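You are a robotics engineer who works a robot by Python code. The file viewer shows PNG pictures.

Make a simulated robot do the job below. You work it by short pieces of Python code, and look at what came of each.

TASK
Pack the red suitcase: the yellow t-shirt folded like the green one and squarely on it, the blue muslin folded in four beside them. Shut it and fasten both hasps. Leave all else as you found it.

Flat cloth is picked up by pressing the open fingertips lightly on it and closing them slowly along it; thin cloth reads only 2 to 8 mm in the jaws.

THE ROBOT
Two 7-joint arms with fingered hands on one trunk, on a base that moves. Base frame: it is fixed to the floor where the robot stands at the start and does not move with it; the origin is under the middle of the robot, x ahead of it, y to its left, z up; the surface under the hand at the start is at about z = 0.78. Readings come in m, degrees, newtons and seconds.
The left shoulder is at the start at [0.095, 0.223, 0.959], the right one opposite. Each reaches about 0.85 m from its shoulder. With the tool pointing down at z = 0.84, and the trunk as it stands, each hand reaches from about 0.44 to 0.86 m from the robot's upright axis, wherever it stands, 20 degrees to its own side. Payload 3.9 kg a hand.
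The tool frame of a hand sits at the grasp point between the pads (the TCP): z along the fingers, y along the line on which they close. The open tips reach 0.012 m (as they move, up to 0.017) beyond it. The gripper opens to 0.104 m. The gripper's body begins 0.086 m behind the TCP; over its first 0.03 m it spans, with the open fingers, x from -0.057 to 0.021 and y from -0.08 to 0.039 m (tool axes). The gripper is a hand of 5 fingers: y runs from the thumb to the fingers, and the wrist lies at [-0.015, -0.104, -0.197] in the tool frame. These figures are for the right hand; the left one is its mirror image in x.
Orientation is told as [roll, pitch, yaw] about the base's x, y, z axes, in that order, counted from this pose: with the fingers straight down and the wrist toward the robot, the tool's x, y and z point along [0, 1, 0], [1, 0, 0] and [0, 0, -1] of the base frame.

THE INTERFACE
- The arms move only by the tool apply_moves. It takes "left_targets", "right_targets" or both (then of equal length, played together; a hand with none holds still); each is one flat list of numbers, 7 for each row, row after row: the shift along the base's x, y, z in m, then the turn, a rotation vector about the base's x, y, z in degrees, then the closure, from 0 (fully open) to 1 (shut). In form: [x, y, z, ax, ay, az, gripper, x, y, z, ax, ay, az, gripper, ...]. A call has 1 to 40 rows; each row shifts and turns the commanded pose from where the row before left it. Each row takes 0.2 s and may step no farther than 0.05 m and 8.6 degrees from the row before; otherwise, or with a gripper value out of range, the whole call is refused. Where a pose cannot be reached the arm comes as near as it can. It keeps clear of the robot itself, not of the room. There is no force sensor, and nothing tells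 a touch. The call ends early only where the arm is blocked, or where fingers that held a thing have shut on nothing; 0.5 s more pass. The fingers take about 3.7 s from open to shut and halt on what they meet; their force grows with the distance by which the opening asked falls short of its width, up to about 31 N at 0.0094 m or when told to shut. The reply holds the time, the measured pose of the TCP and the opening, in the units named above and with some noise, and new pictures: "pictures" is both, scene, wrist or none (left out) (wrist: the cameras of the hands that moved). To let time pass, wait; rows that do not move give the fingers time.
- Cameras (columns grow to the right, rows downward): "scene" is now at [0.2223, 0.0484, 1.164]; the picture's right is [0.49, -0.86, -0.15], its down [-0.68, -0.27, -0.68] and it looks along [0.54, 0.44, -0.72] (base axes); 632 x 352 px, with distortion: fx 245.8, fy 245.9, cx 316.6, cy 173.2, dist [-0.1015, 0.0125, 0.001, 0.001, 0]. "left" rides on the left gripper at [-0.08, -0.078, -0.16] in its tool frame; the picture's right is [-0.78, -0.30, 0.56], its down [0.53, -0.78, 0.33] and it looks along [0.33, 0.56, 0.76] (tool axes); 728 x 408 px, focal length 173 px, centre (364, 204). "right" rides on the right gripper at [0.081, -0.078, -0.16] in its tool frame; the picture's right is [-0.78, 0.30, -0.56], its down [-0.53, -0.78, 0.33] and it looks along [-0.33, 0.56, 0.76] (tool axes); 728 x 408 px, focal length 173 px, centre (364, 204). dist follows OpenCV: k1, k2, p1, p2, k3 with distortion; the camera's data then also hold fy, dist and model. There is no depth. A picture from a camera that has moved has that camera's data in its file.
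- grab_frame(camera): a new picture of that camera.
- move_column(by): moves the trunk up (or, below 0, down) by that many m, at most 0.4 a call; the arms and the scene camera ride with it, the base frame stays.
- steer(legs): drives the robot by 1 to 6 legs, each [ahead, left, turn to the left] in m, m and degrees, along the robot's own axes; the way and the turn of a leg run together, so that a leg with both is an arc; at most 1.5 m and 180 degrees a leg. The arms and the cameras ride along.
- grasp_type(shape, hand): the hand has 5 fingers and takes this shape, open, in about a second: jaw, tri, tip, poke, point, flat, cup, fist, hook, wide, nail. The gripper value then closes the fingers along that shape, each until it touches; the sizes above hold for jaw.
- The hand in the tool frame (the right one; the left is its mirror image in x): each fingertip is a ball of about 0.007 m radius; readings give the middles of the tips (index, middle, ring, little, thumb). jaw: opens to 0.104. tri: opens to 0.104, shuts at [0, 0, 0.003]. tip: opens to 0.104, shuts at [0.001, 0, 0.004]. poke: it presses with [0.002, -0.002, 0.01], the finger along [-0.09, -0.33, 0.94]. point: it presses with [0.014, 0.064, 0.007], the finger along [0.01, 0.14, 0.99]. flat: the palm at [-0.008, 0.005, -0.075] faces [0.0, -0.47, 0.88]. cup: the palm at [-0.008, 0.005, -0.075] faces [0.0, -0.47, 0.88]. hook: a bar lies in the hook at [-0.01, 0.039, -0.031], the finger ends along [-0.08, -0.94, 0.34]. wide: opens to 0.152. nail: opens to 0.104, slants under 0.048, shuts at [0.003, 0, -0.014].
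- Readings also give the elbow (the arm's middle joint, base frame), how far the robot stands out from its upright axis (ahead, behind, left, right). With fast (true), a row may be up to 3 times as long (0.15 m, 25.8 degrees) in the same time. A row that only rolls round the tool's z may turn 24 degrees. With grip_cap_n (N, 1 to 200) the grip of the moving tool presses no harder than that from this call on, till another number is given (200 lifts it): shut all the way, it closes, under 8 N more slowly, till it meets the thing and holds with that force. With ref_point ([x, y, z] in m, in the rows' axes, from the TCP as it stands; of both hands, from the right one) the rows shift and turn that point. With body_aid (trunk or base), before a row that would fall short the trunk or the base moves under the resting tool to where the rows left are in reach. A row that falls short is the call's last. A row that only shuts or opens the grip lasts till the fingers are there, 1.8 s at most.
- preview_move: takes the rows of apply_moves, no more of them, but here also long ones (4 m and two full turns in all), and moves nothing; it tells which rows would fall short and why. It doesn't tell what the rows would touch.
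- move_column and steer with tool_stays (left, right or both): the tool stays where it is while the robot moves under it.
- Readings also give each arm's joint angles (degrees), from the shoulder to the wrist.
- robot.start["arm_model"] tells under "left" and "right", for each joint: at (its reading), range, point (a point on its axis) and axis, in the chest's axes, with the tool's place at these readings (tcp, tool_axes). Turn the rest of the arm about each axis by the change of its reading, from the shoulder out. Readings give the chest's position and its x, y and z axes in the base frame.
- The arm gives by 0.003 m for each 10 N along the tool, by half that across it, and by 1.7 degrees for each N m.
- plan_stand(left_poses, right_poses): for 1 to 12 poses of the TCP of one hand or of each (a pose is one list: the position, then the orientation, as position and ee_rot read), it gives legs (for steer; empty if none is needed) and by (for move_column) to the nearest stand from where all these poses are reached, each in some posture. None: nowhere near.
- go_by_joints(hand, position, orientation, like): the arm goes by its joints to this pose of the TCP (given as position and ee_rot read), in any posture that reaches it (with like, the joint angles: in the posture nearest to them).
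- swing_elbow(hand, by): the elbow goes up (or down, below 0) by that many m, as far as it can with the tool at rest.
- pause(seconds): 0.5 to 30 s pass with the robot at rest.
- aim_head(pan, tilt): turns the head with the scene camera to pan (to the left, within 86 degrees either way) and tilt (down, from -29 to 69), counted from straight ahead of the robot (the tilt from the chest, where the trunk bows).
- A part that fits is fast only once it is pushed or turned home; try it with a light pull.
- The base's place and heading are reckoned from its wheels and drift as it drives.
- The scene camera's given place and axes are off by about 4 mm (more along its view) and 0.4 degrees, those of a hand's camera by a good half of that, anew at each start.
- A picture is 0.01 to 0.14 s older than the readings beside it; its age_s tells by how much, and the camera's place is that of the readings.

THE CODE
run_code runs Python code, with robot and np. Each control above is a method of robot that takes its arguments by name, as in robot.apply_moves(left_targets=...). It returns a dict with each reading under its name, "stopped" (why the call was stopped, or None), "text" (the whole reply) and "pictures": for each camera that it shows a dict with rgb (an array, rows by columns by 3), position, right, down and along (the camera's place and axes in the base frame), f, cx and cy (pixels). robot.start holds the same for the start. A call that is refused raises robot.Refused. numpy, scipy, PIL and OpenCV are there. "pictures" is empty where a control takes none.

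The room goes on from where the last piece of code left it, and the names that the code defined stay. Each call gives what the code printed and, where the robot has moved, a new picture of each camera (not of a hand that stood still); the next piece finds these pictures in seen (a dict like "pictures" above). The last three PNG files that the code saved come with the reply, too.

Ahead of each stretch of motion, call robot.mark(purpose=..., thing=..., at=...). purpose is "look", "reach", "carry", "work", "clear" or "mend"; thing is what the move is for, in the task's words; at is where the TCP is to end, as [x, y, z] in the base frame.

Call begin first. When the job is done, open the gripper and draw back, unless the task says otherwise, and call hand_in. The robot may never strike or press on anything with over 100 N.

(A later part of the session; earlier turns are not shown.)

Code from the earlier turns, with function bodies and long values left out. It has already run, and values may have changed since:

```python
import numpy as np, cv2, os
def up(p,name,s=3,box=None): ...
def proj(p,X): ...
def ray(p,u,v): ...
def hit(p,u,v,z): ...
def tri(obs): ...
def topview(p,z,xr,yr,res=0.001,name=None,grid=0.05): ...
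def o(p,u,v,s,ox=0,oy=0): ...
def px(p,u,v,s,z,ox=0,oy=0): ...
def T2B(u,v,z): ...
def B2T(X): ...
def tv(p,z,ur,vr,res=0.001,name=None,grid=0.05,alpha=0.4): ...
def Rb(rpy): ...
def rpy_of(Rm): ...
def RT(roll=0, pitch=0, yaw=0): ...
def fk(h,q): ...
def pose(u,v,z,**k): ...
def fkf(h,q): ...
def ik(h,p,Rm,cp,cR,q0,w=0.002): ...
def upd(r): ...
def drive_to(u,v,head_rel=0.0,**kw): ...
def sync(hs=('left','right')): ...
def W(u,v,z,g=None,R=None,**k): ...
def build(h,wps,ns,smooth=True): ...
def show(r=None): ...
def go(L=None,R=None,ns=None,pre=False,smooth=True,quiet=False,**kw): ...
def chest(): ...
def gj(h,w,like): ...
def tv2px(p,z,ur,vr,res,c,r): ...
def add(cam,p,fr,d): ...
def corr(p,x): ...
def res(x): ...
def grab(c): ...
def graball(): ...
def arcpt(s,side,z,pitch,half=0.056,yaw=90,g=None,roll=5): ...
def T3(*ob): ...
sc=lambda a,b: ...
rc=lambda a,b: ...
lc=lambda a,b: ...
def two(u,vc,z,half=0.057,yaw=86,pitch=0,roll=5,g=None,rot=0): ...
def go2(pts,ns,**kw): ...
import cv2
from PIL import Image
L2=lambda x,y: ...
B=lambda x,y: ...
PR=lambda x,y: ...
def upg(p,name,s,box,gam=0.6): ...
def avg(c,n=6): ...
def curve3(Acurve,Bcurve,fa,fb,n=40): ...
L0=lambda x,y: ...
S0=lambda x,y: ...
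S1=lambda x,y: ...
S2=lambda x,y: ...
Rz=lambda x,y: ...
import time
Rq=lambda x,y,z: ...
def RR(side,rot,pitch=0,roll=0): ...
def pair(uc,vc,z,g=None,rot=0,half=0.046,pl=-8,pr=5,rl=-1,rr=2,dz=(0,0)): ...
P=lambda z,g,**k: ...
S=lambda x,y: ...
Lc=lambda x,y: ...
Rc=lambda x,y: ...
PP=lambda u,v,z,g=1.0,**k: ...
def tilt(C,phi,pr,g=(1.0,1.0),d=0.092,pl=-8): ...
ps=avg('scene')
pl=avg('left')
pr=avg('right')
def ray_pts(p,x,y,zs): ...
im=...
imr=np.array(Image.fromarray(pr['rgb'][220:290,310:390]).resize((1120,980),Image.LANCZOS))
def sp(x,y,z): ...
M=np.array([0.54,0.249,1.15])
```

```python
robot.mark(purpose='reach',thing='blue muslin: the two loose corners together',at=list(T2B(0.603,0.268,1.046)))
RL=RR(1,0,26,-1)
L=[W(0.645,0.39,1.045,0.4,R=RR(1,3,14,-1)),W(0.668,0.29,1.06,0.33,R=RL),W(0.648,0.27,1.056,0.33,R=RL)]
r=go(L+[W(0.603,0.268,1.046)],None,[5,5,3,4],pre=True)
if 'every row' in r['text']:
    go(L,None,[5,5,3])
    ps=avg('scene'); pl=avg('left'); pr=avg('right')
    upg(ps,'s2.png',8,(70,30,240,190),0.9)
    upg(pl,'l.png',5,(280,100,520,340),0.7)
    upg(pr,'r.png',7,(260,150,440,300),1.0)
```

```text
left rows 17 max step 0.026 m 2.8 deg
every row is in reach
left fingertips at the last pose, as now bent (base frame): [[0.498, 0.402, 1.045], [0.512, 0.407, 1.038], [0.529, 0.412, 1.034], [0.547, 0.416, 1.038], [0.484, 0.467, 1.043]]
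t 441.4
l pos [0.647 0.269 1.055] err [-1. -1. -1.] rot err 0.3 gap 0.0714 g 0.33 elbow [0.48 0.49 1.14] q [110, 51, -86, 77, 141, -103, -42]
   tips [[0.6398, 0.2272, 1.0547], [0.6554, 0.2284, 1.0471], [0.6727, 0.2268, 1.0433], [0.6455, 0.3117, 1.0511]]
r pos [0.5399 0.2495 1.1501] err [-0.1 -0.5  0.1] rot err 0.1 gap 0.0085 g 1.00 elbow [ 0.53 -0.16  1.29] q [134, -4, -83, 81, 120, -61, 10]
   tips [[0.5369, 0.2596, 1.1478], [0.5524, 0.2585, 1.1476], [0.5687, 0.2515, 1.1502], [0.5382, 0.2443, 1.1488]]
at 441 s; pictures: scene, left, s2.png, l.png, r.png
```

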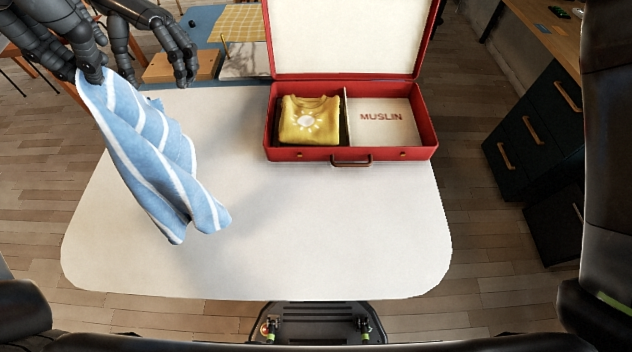

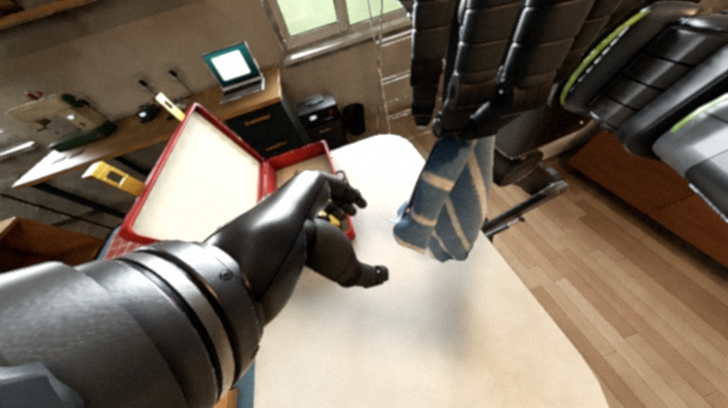

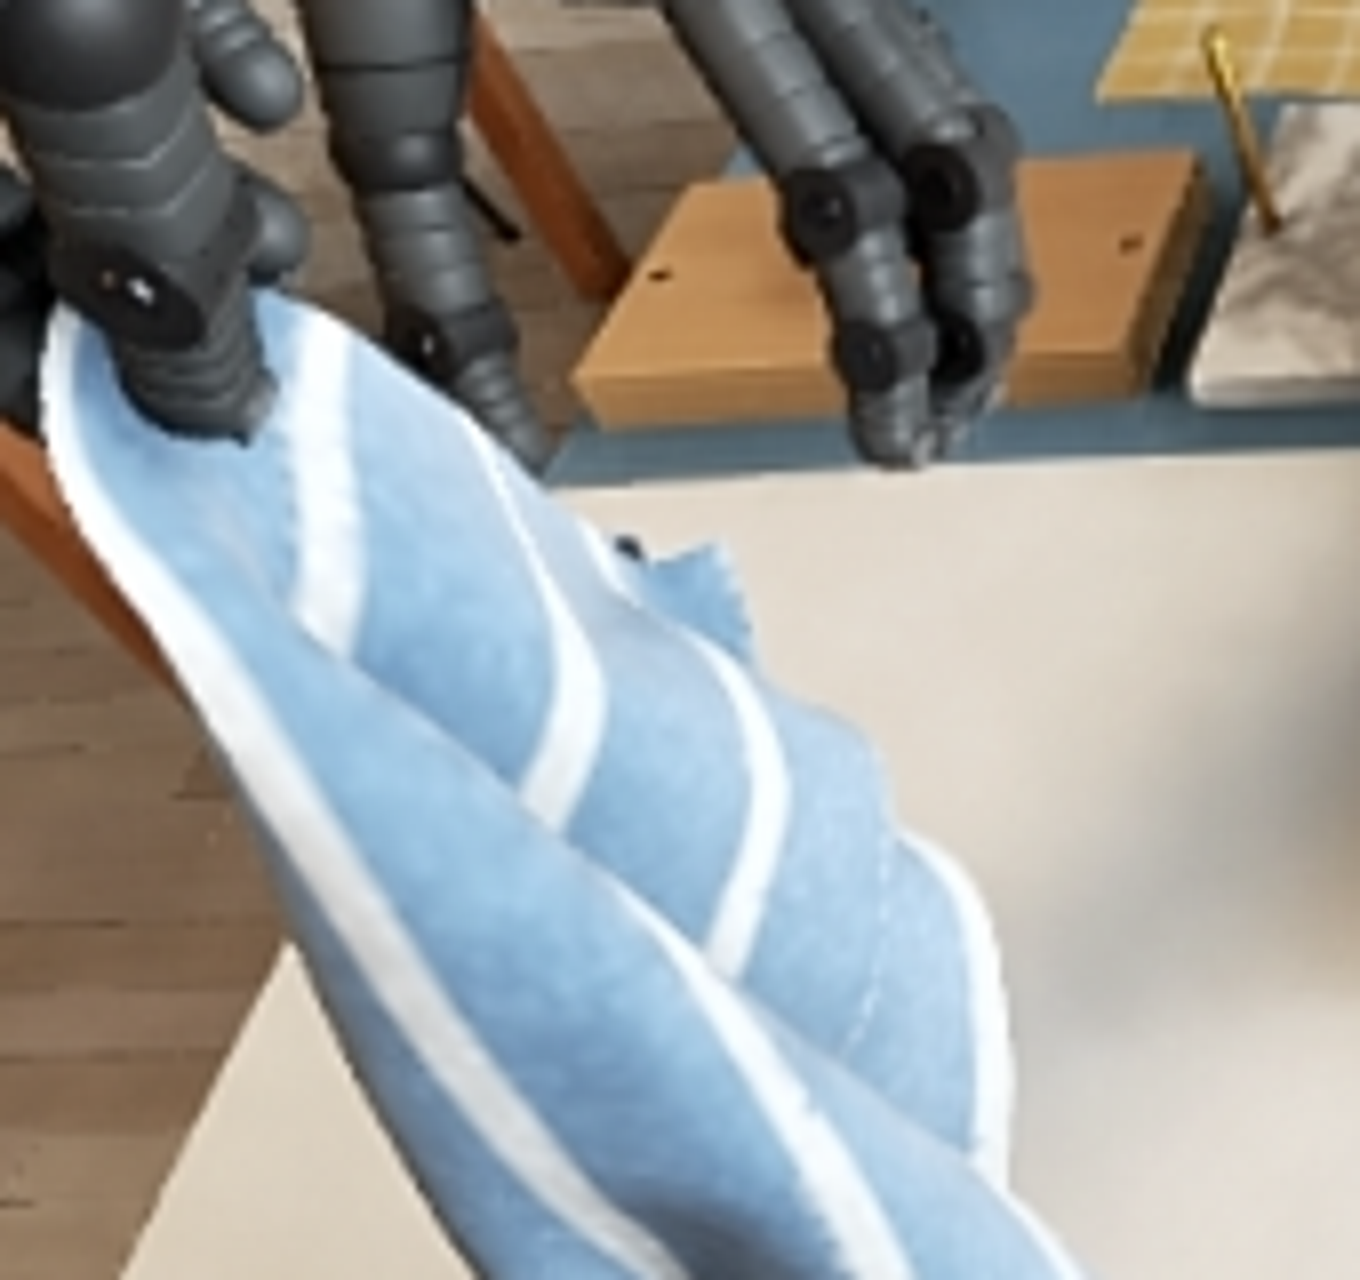

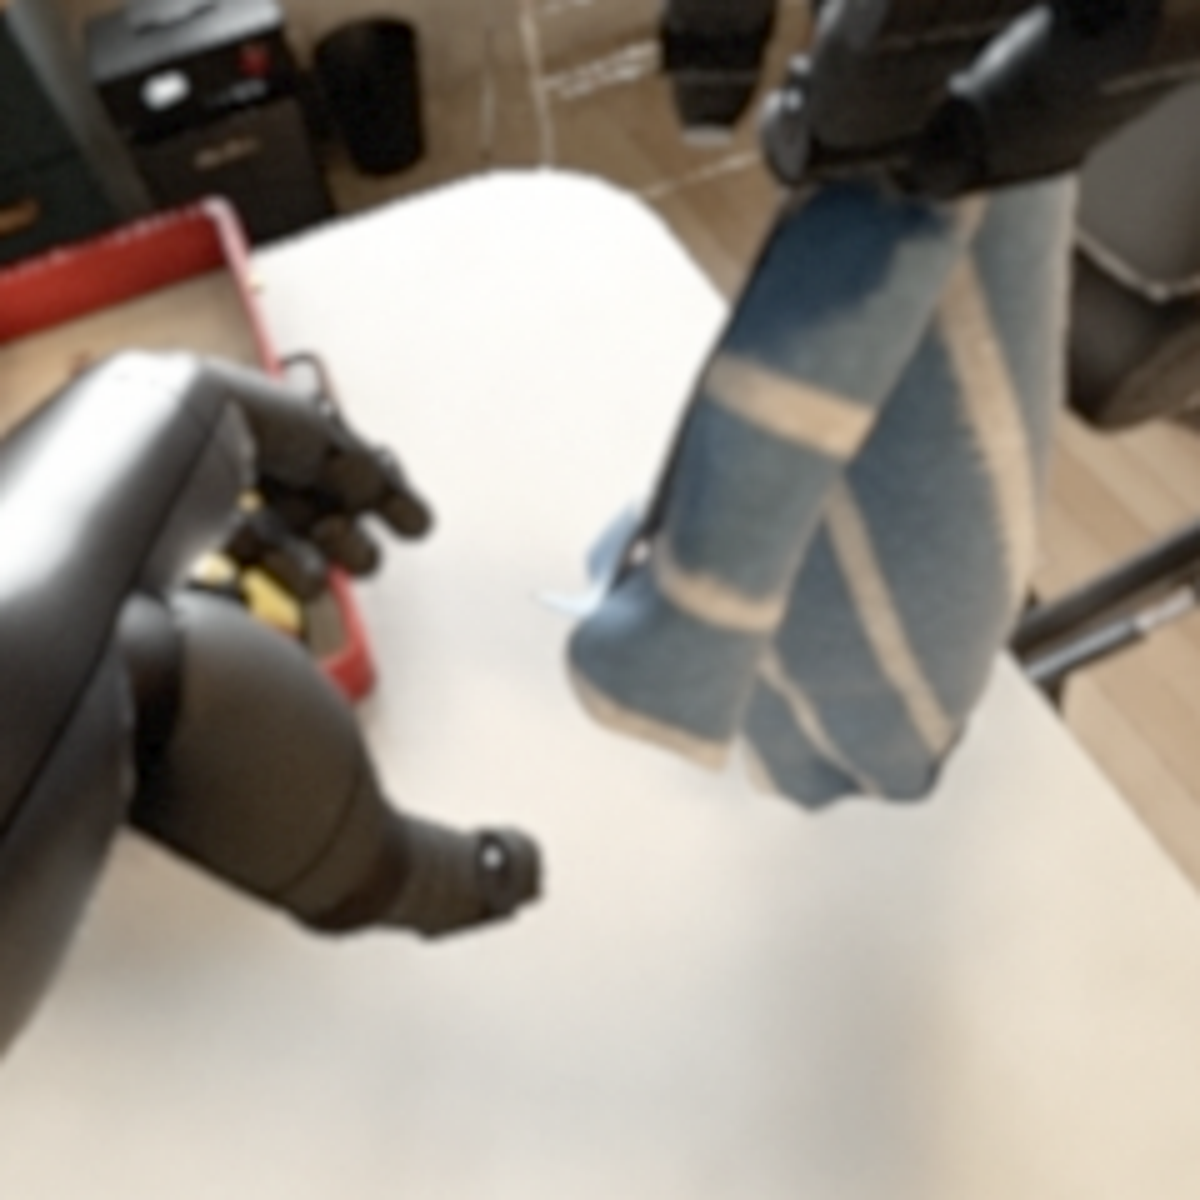

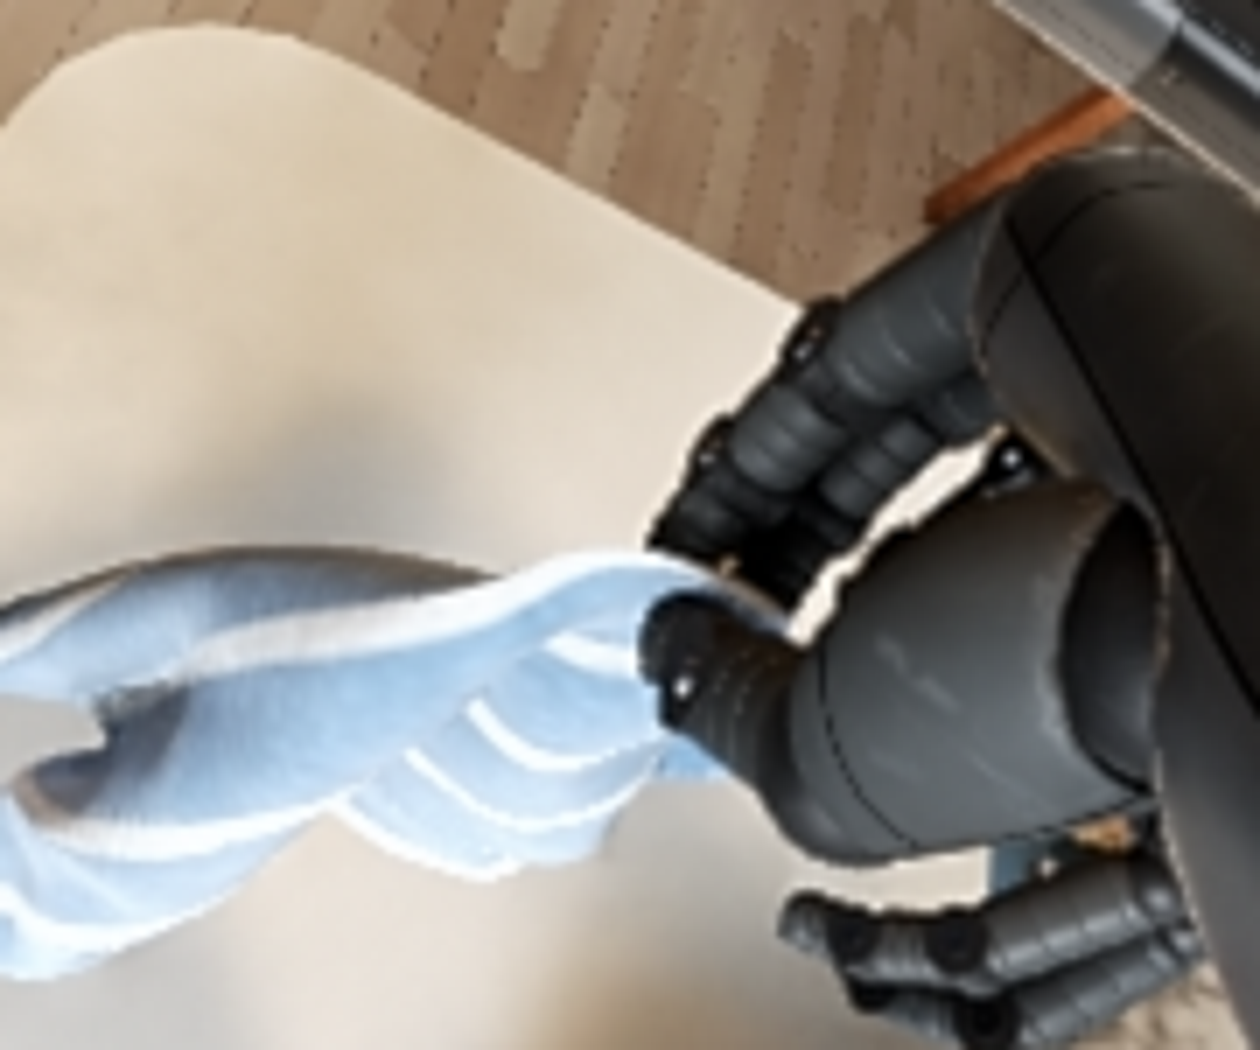

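```python
S=lambda x,y:o(ps,x,y,8,70,30); Lc=lambda x,y:o(pl,x,y,5,280,100)
print('R',T3(S(720,540),Lc(533,598)))
print('N',T3(S(628,545),Lc(568,650)))
upg(pl,'l.png',14,(375,165,455,265),0.7)
upg(ps,'s2.png',24,(130,80,180,125),0.9)
```

```text
R (array([0.62 , 0.258, 1.046]), [0.5, 0.6])
N (array([0.617, 0.274, 1.048]), [0.7, 0.9])
at 441 s; pictures: l.png, s2.png
```

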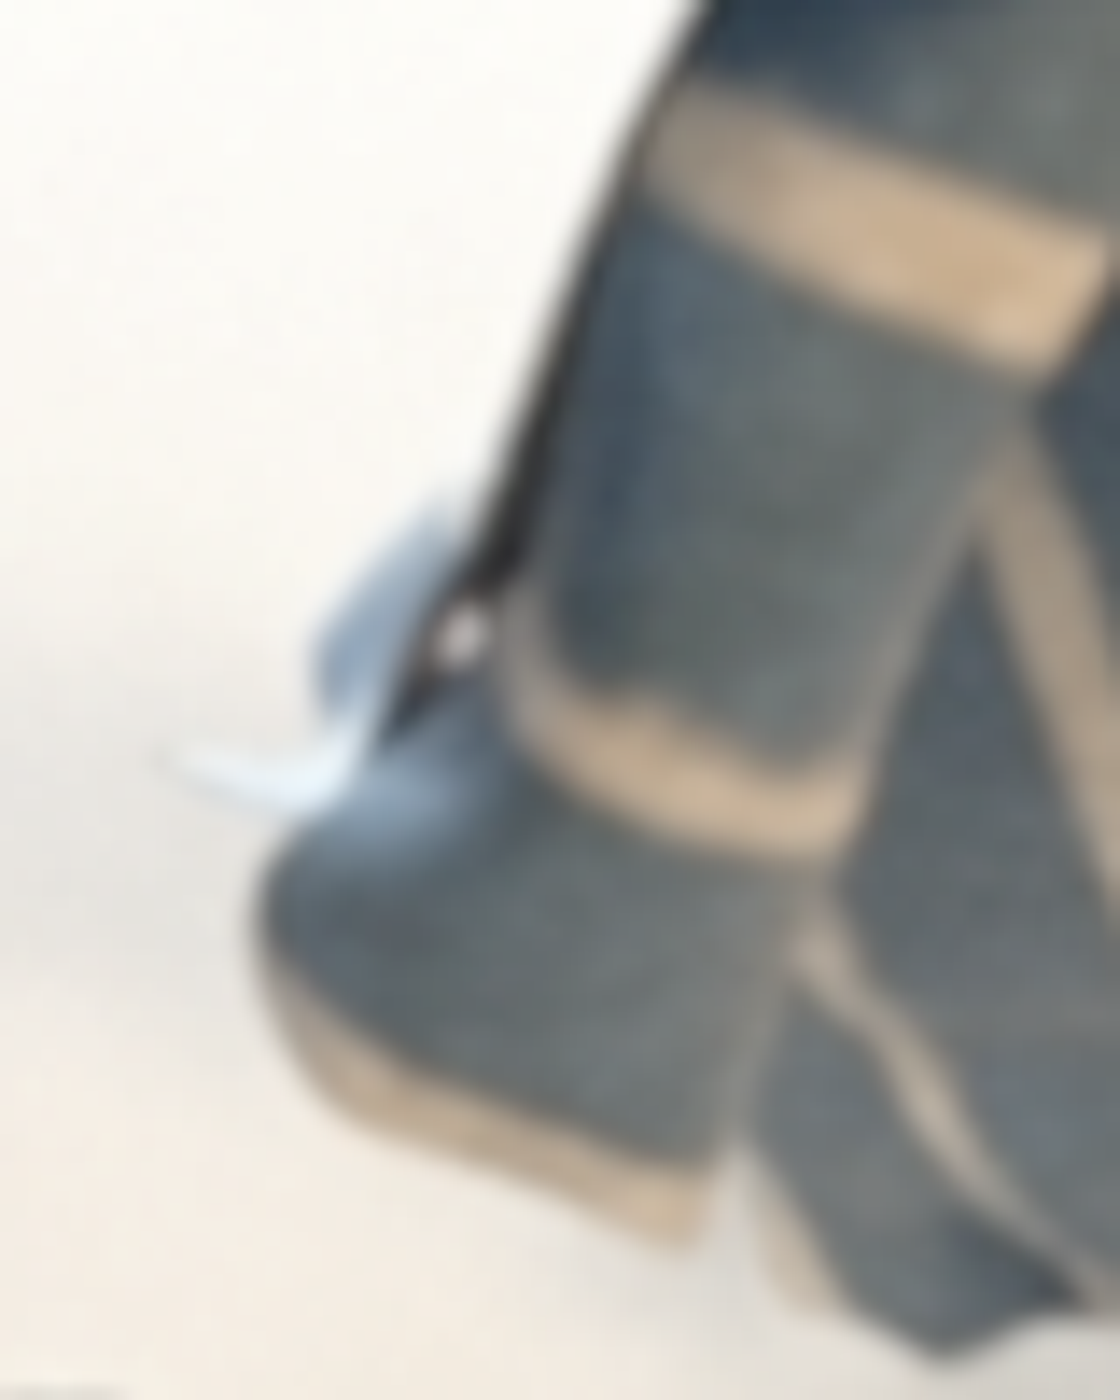

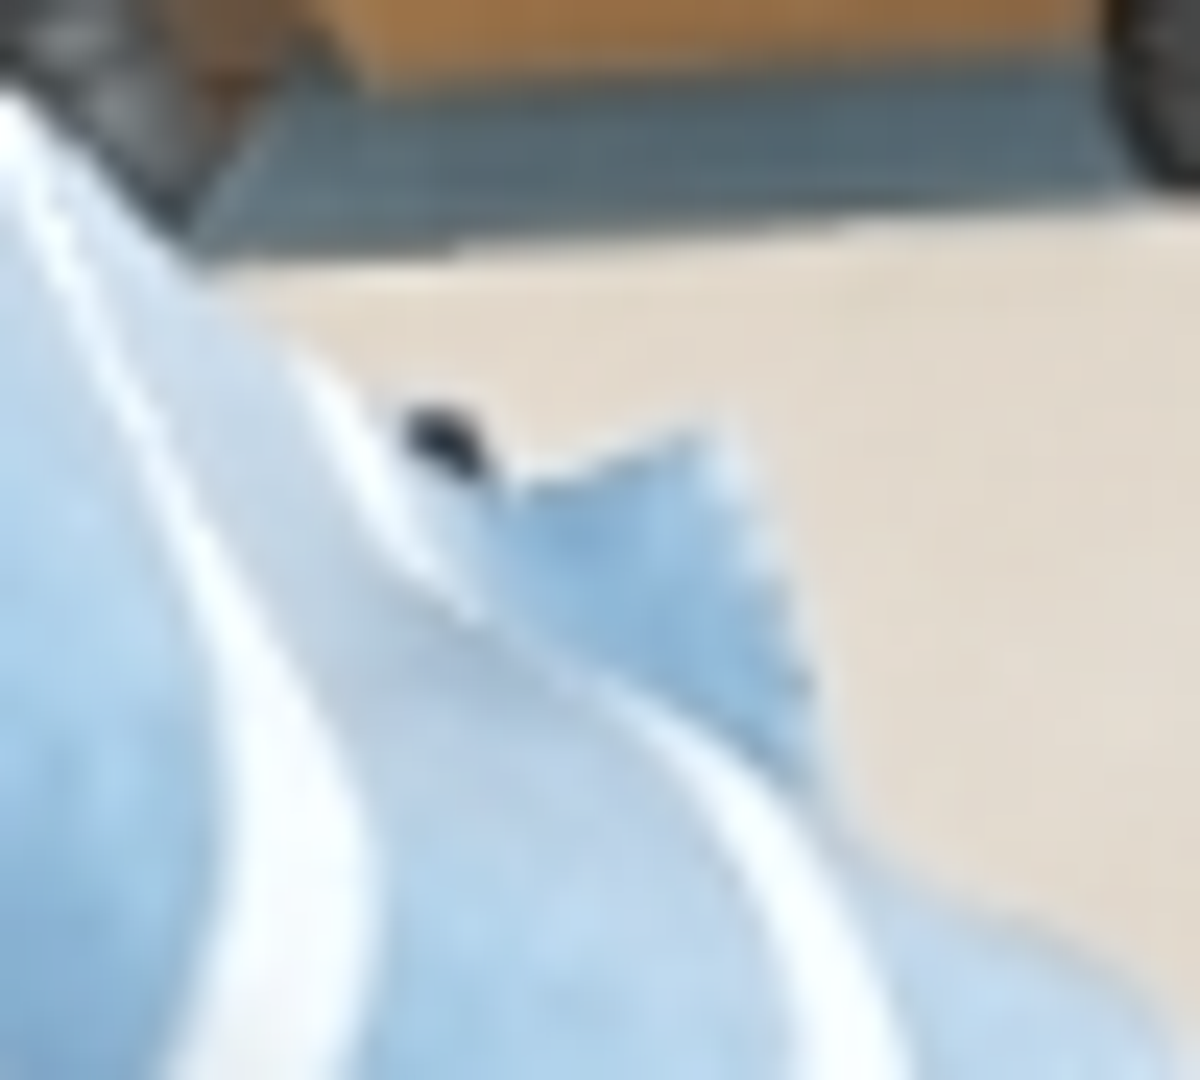

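```python
go([W(0.605,0.268,1.047,0.36),W(0.604,0.268,1.047,0.86),W(0.604,0.268,1.047,1.0),W(0.604,0.268,1.047,1.0)],None,[4,9,3,2],grip_cap_n=7)
ps=avg('scene'); pl=avg('left'); pr=avg('right')
upg(ps,'s2.png',8,(70,30,240,190),0.9)
upg(pl,'l.png',7,(290,140,470,300),0.7)
upg(pr,'r.png',7,(260,150,440,300),1.0)
```

```text
t 446.9
l pos [0.604  0.2675 1.047 ] err [-0.  -0.5  0. ] rot err 0.3 gap 0.0166 g 1.00 elbow [0.45 0.51 1.14] q [110, 58, -86, 90, 143, -99, -39]
   tips [[0.5979, 0.2562, 1.0476], [0.6127, 0.2522, 1.0397], [0.628, 0.2553, 1.0356], [0.6035, 0.2747, 1.0473]]
r pos [0.5403 0.2493 1.1501] err [ 0.3 -0.7  0.1] rot err 0.1 gap 0.0085 g 1.00 elbow [ 0.53 -0.16  1.29] q [134, -4, -83, 81, 120, -61, 10]
   tips [[0.5372, 0.2593, 1.1478], [0.5527, 0.2583, 1.1476], [0.569, 0.2513, 1.1502], [0.5385, 0.2441, 1.1488]]
at 447 s; pictures: scene, left, s2.png, l.png, r.png
```

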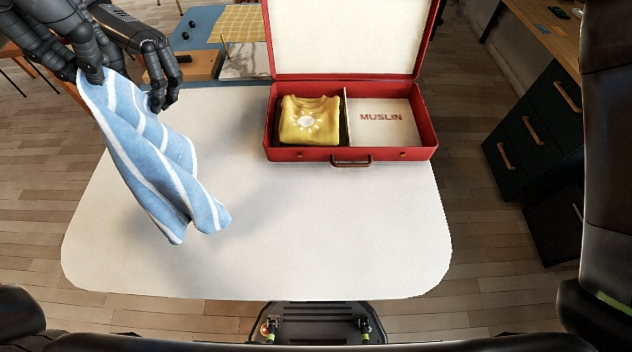

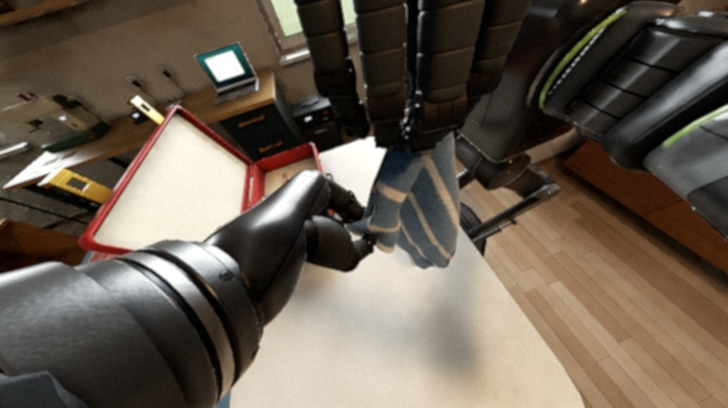

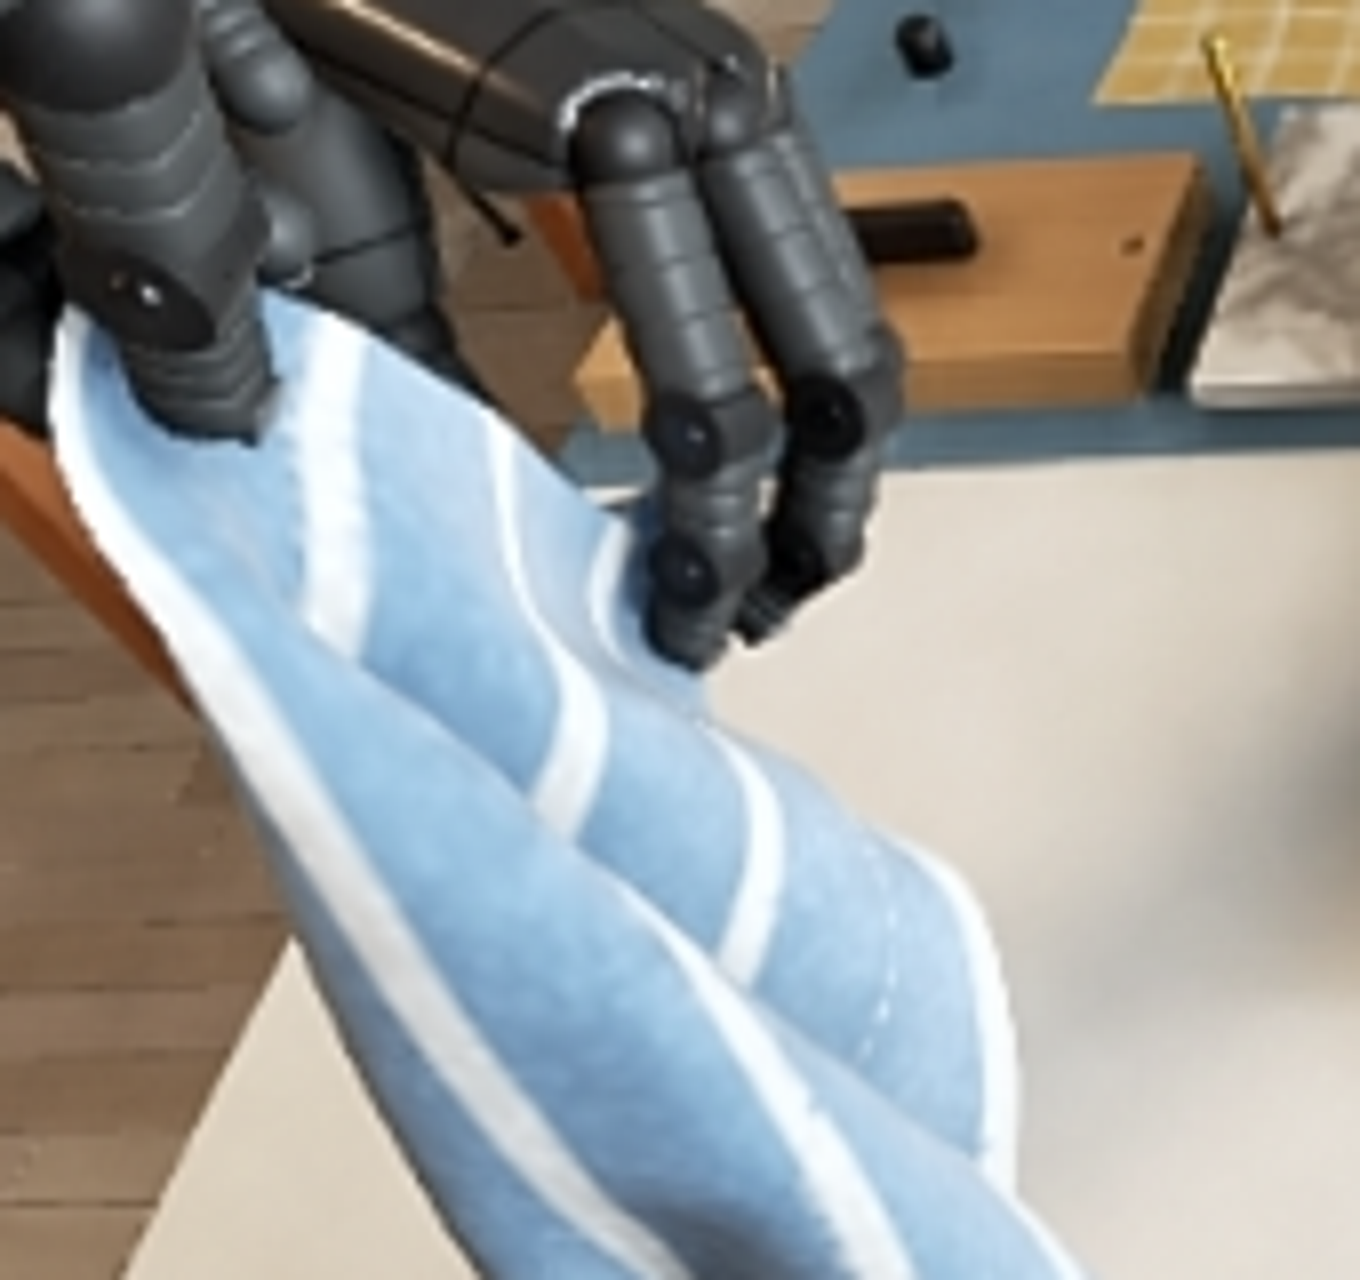

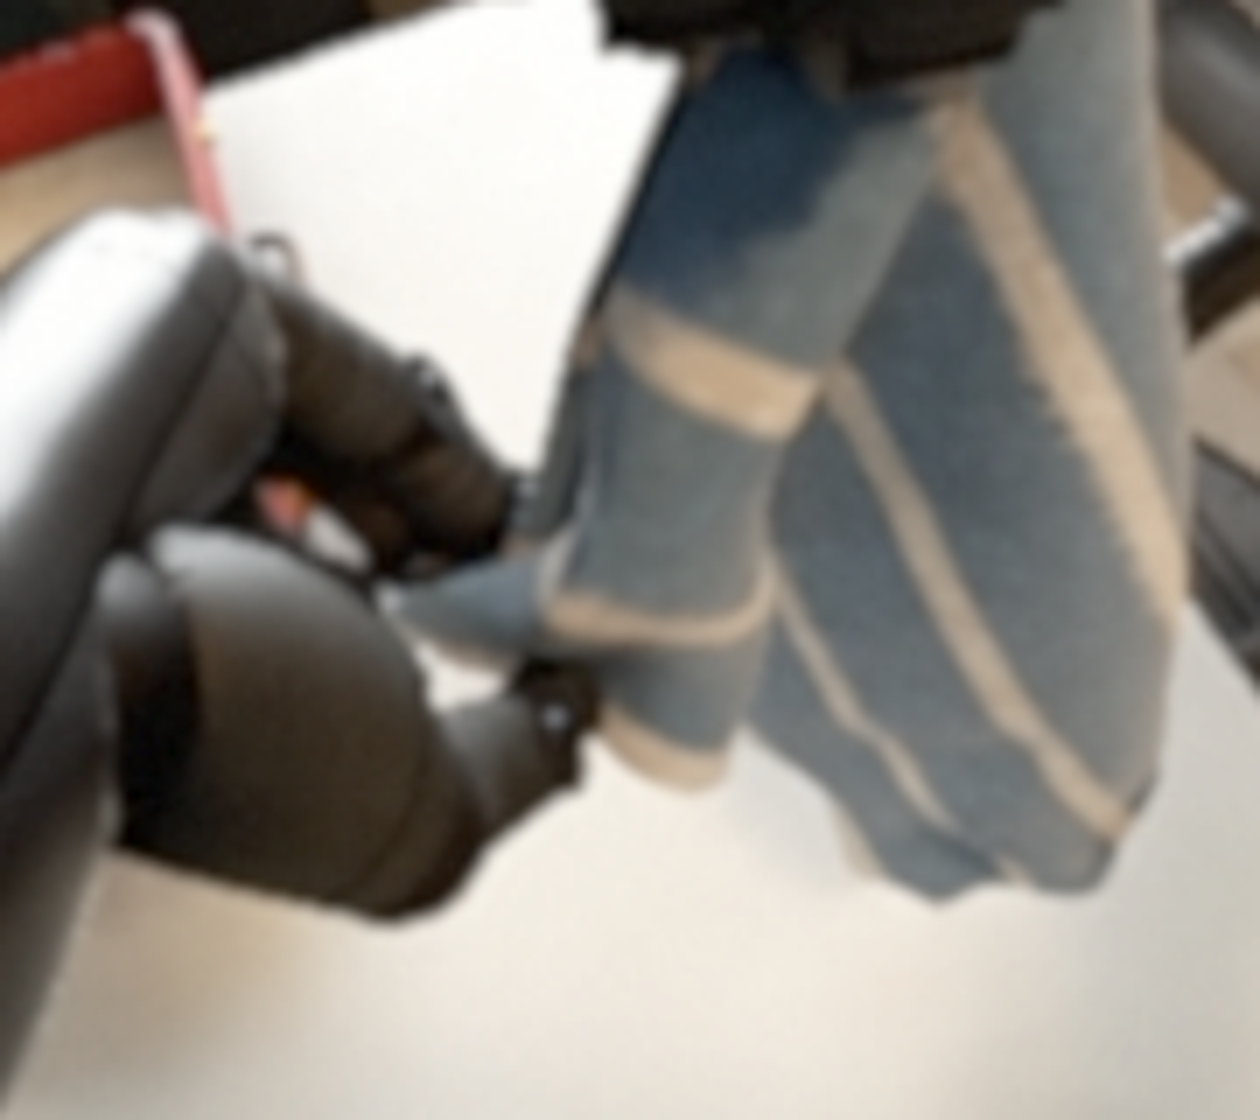

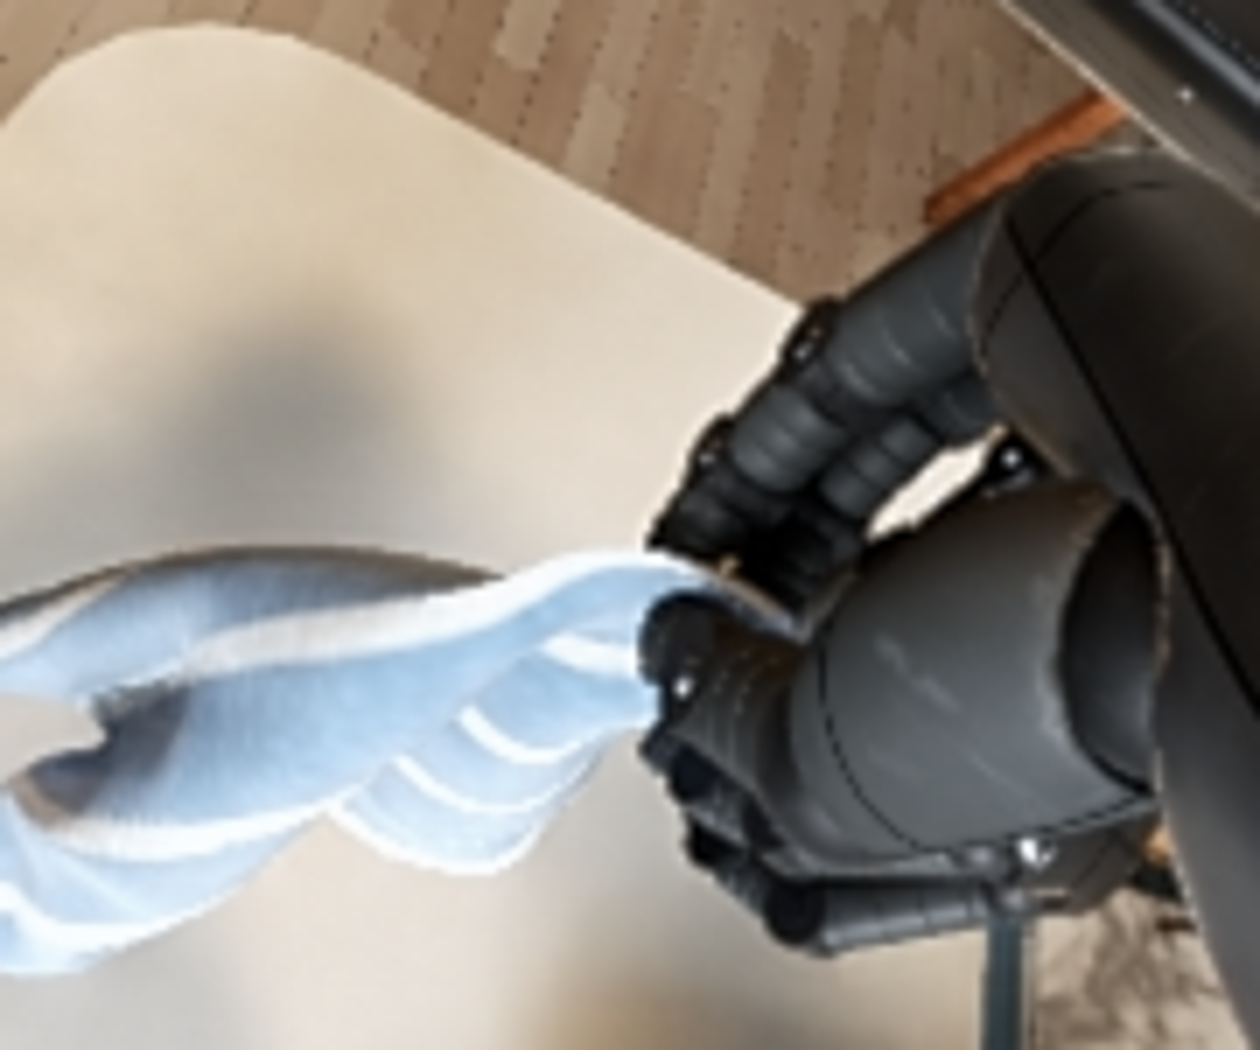

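```python
robot.mark(purpose='work',thing='blue muslin: fold in half in the air',at=list(T2B(0.70,0.24,1.15)))
def sw(M,ang,pl,pr,d=0.119,dv=0.0):
    a=np.radians(ang)
    return [W(M[0]+d*np.cos(a),M[1]+dv,M[2]+d*np.sin(a),1.0,R=RR(1,0,pl,-4)),W(*M,1.0,R=RR(-1,0,pr,4))]
pts=[sw((0.555,0.247,1.15),-38,15,-4,dv=0.012),sw((0.57,0.243,1.15),-18,3,-8,dv=0.005),sw((0.585,0.24,1.15),0,-8,-10)]
r=go2(pts,[4,4,5],pre=True)
if 'every row' in r['text']:
    go2(pts,[4,4,5],grip_cap_n=7)
    time.sleep(1.5)
    ps=avg('scene'); pl=avg('left'); pr=avg('right')
    upg(ps,'s2.png',5,(60,0,300,260),0.9)
    upg(pl,'l.png',6,(300,140,520,330),0.7)
    upg(pr,'r.png',6,(230,140,450,330),1.0)
```

```text
left rows 13 max step 0.014 m 3.0 deg
right rows 13 max step 0.004 m 2.3 deg
every row is in reach
left fingertips at the last pose, as now bent (base frame): [[0.597, 0.428, 1.146], [0.614, 0.43, 1.149], [0.628, 0.437, 1.154], [0.641, 0.44, 1.168], [0.597, 0.445, 1.149]]
right fingertips at the last pose, as now bent (base frame): [[0.479, 0.411, 1.147], [0.494, 0.417, 1.15], [0.51, 0.418, 1.155], [0.522, 0.422, 1.17], [0.487, 0.398, 1.148]]
t 450.8
l pos [0.7039 0.2393 1.1497] err [-0.1 -0.7 -0.3] rot err 0.4 gap 0.0097 g 1.00 elbow [0.47 0.48 1.18] q [120, 50, -79, 80, 130, -90, -50]
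   tips [[0.6976, 0.2289, 1.1466], [0.7158, 0.228, 1.1488], [0.7306, 0.2325, 1.1541], [0.7032, 0.2443, 1.148]]
r pos [0.5841 0.2391 1.15  ] err [-0.9 -0.9  0. ] rot err 0.1 gap 0.003 g 1.00 elbow [ 0.53 -0.18  1.29] q [135, -1, -87, 81, 121, -56, -5]
   tips [[0.579, 0.2482, 1.1456], [0.5962, 0.2473, 1.1493], [0.6113, 0.2419, 1.1549], [0.5852, 0.2345, 1.148]]
at 451 s; pictures: scene, right, left, s2.png, l.png, r.png
```

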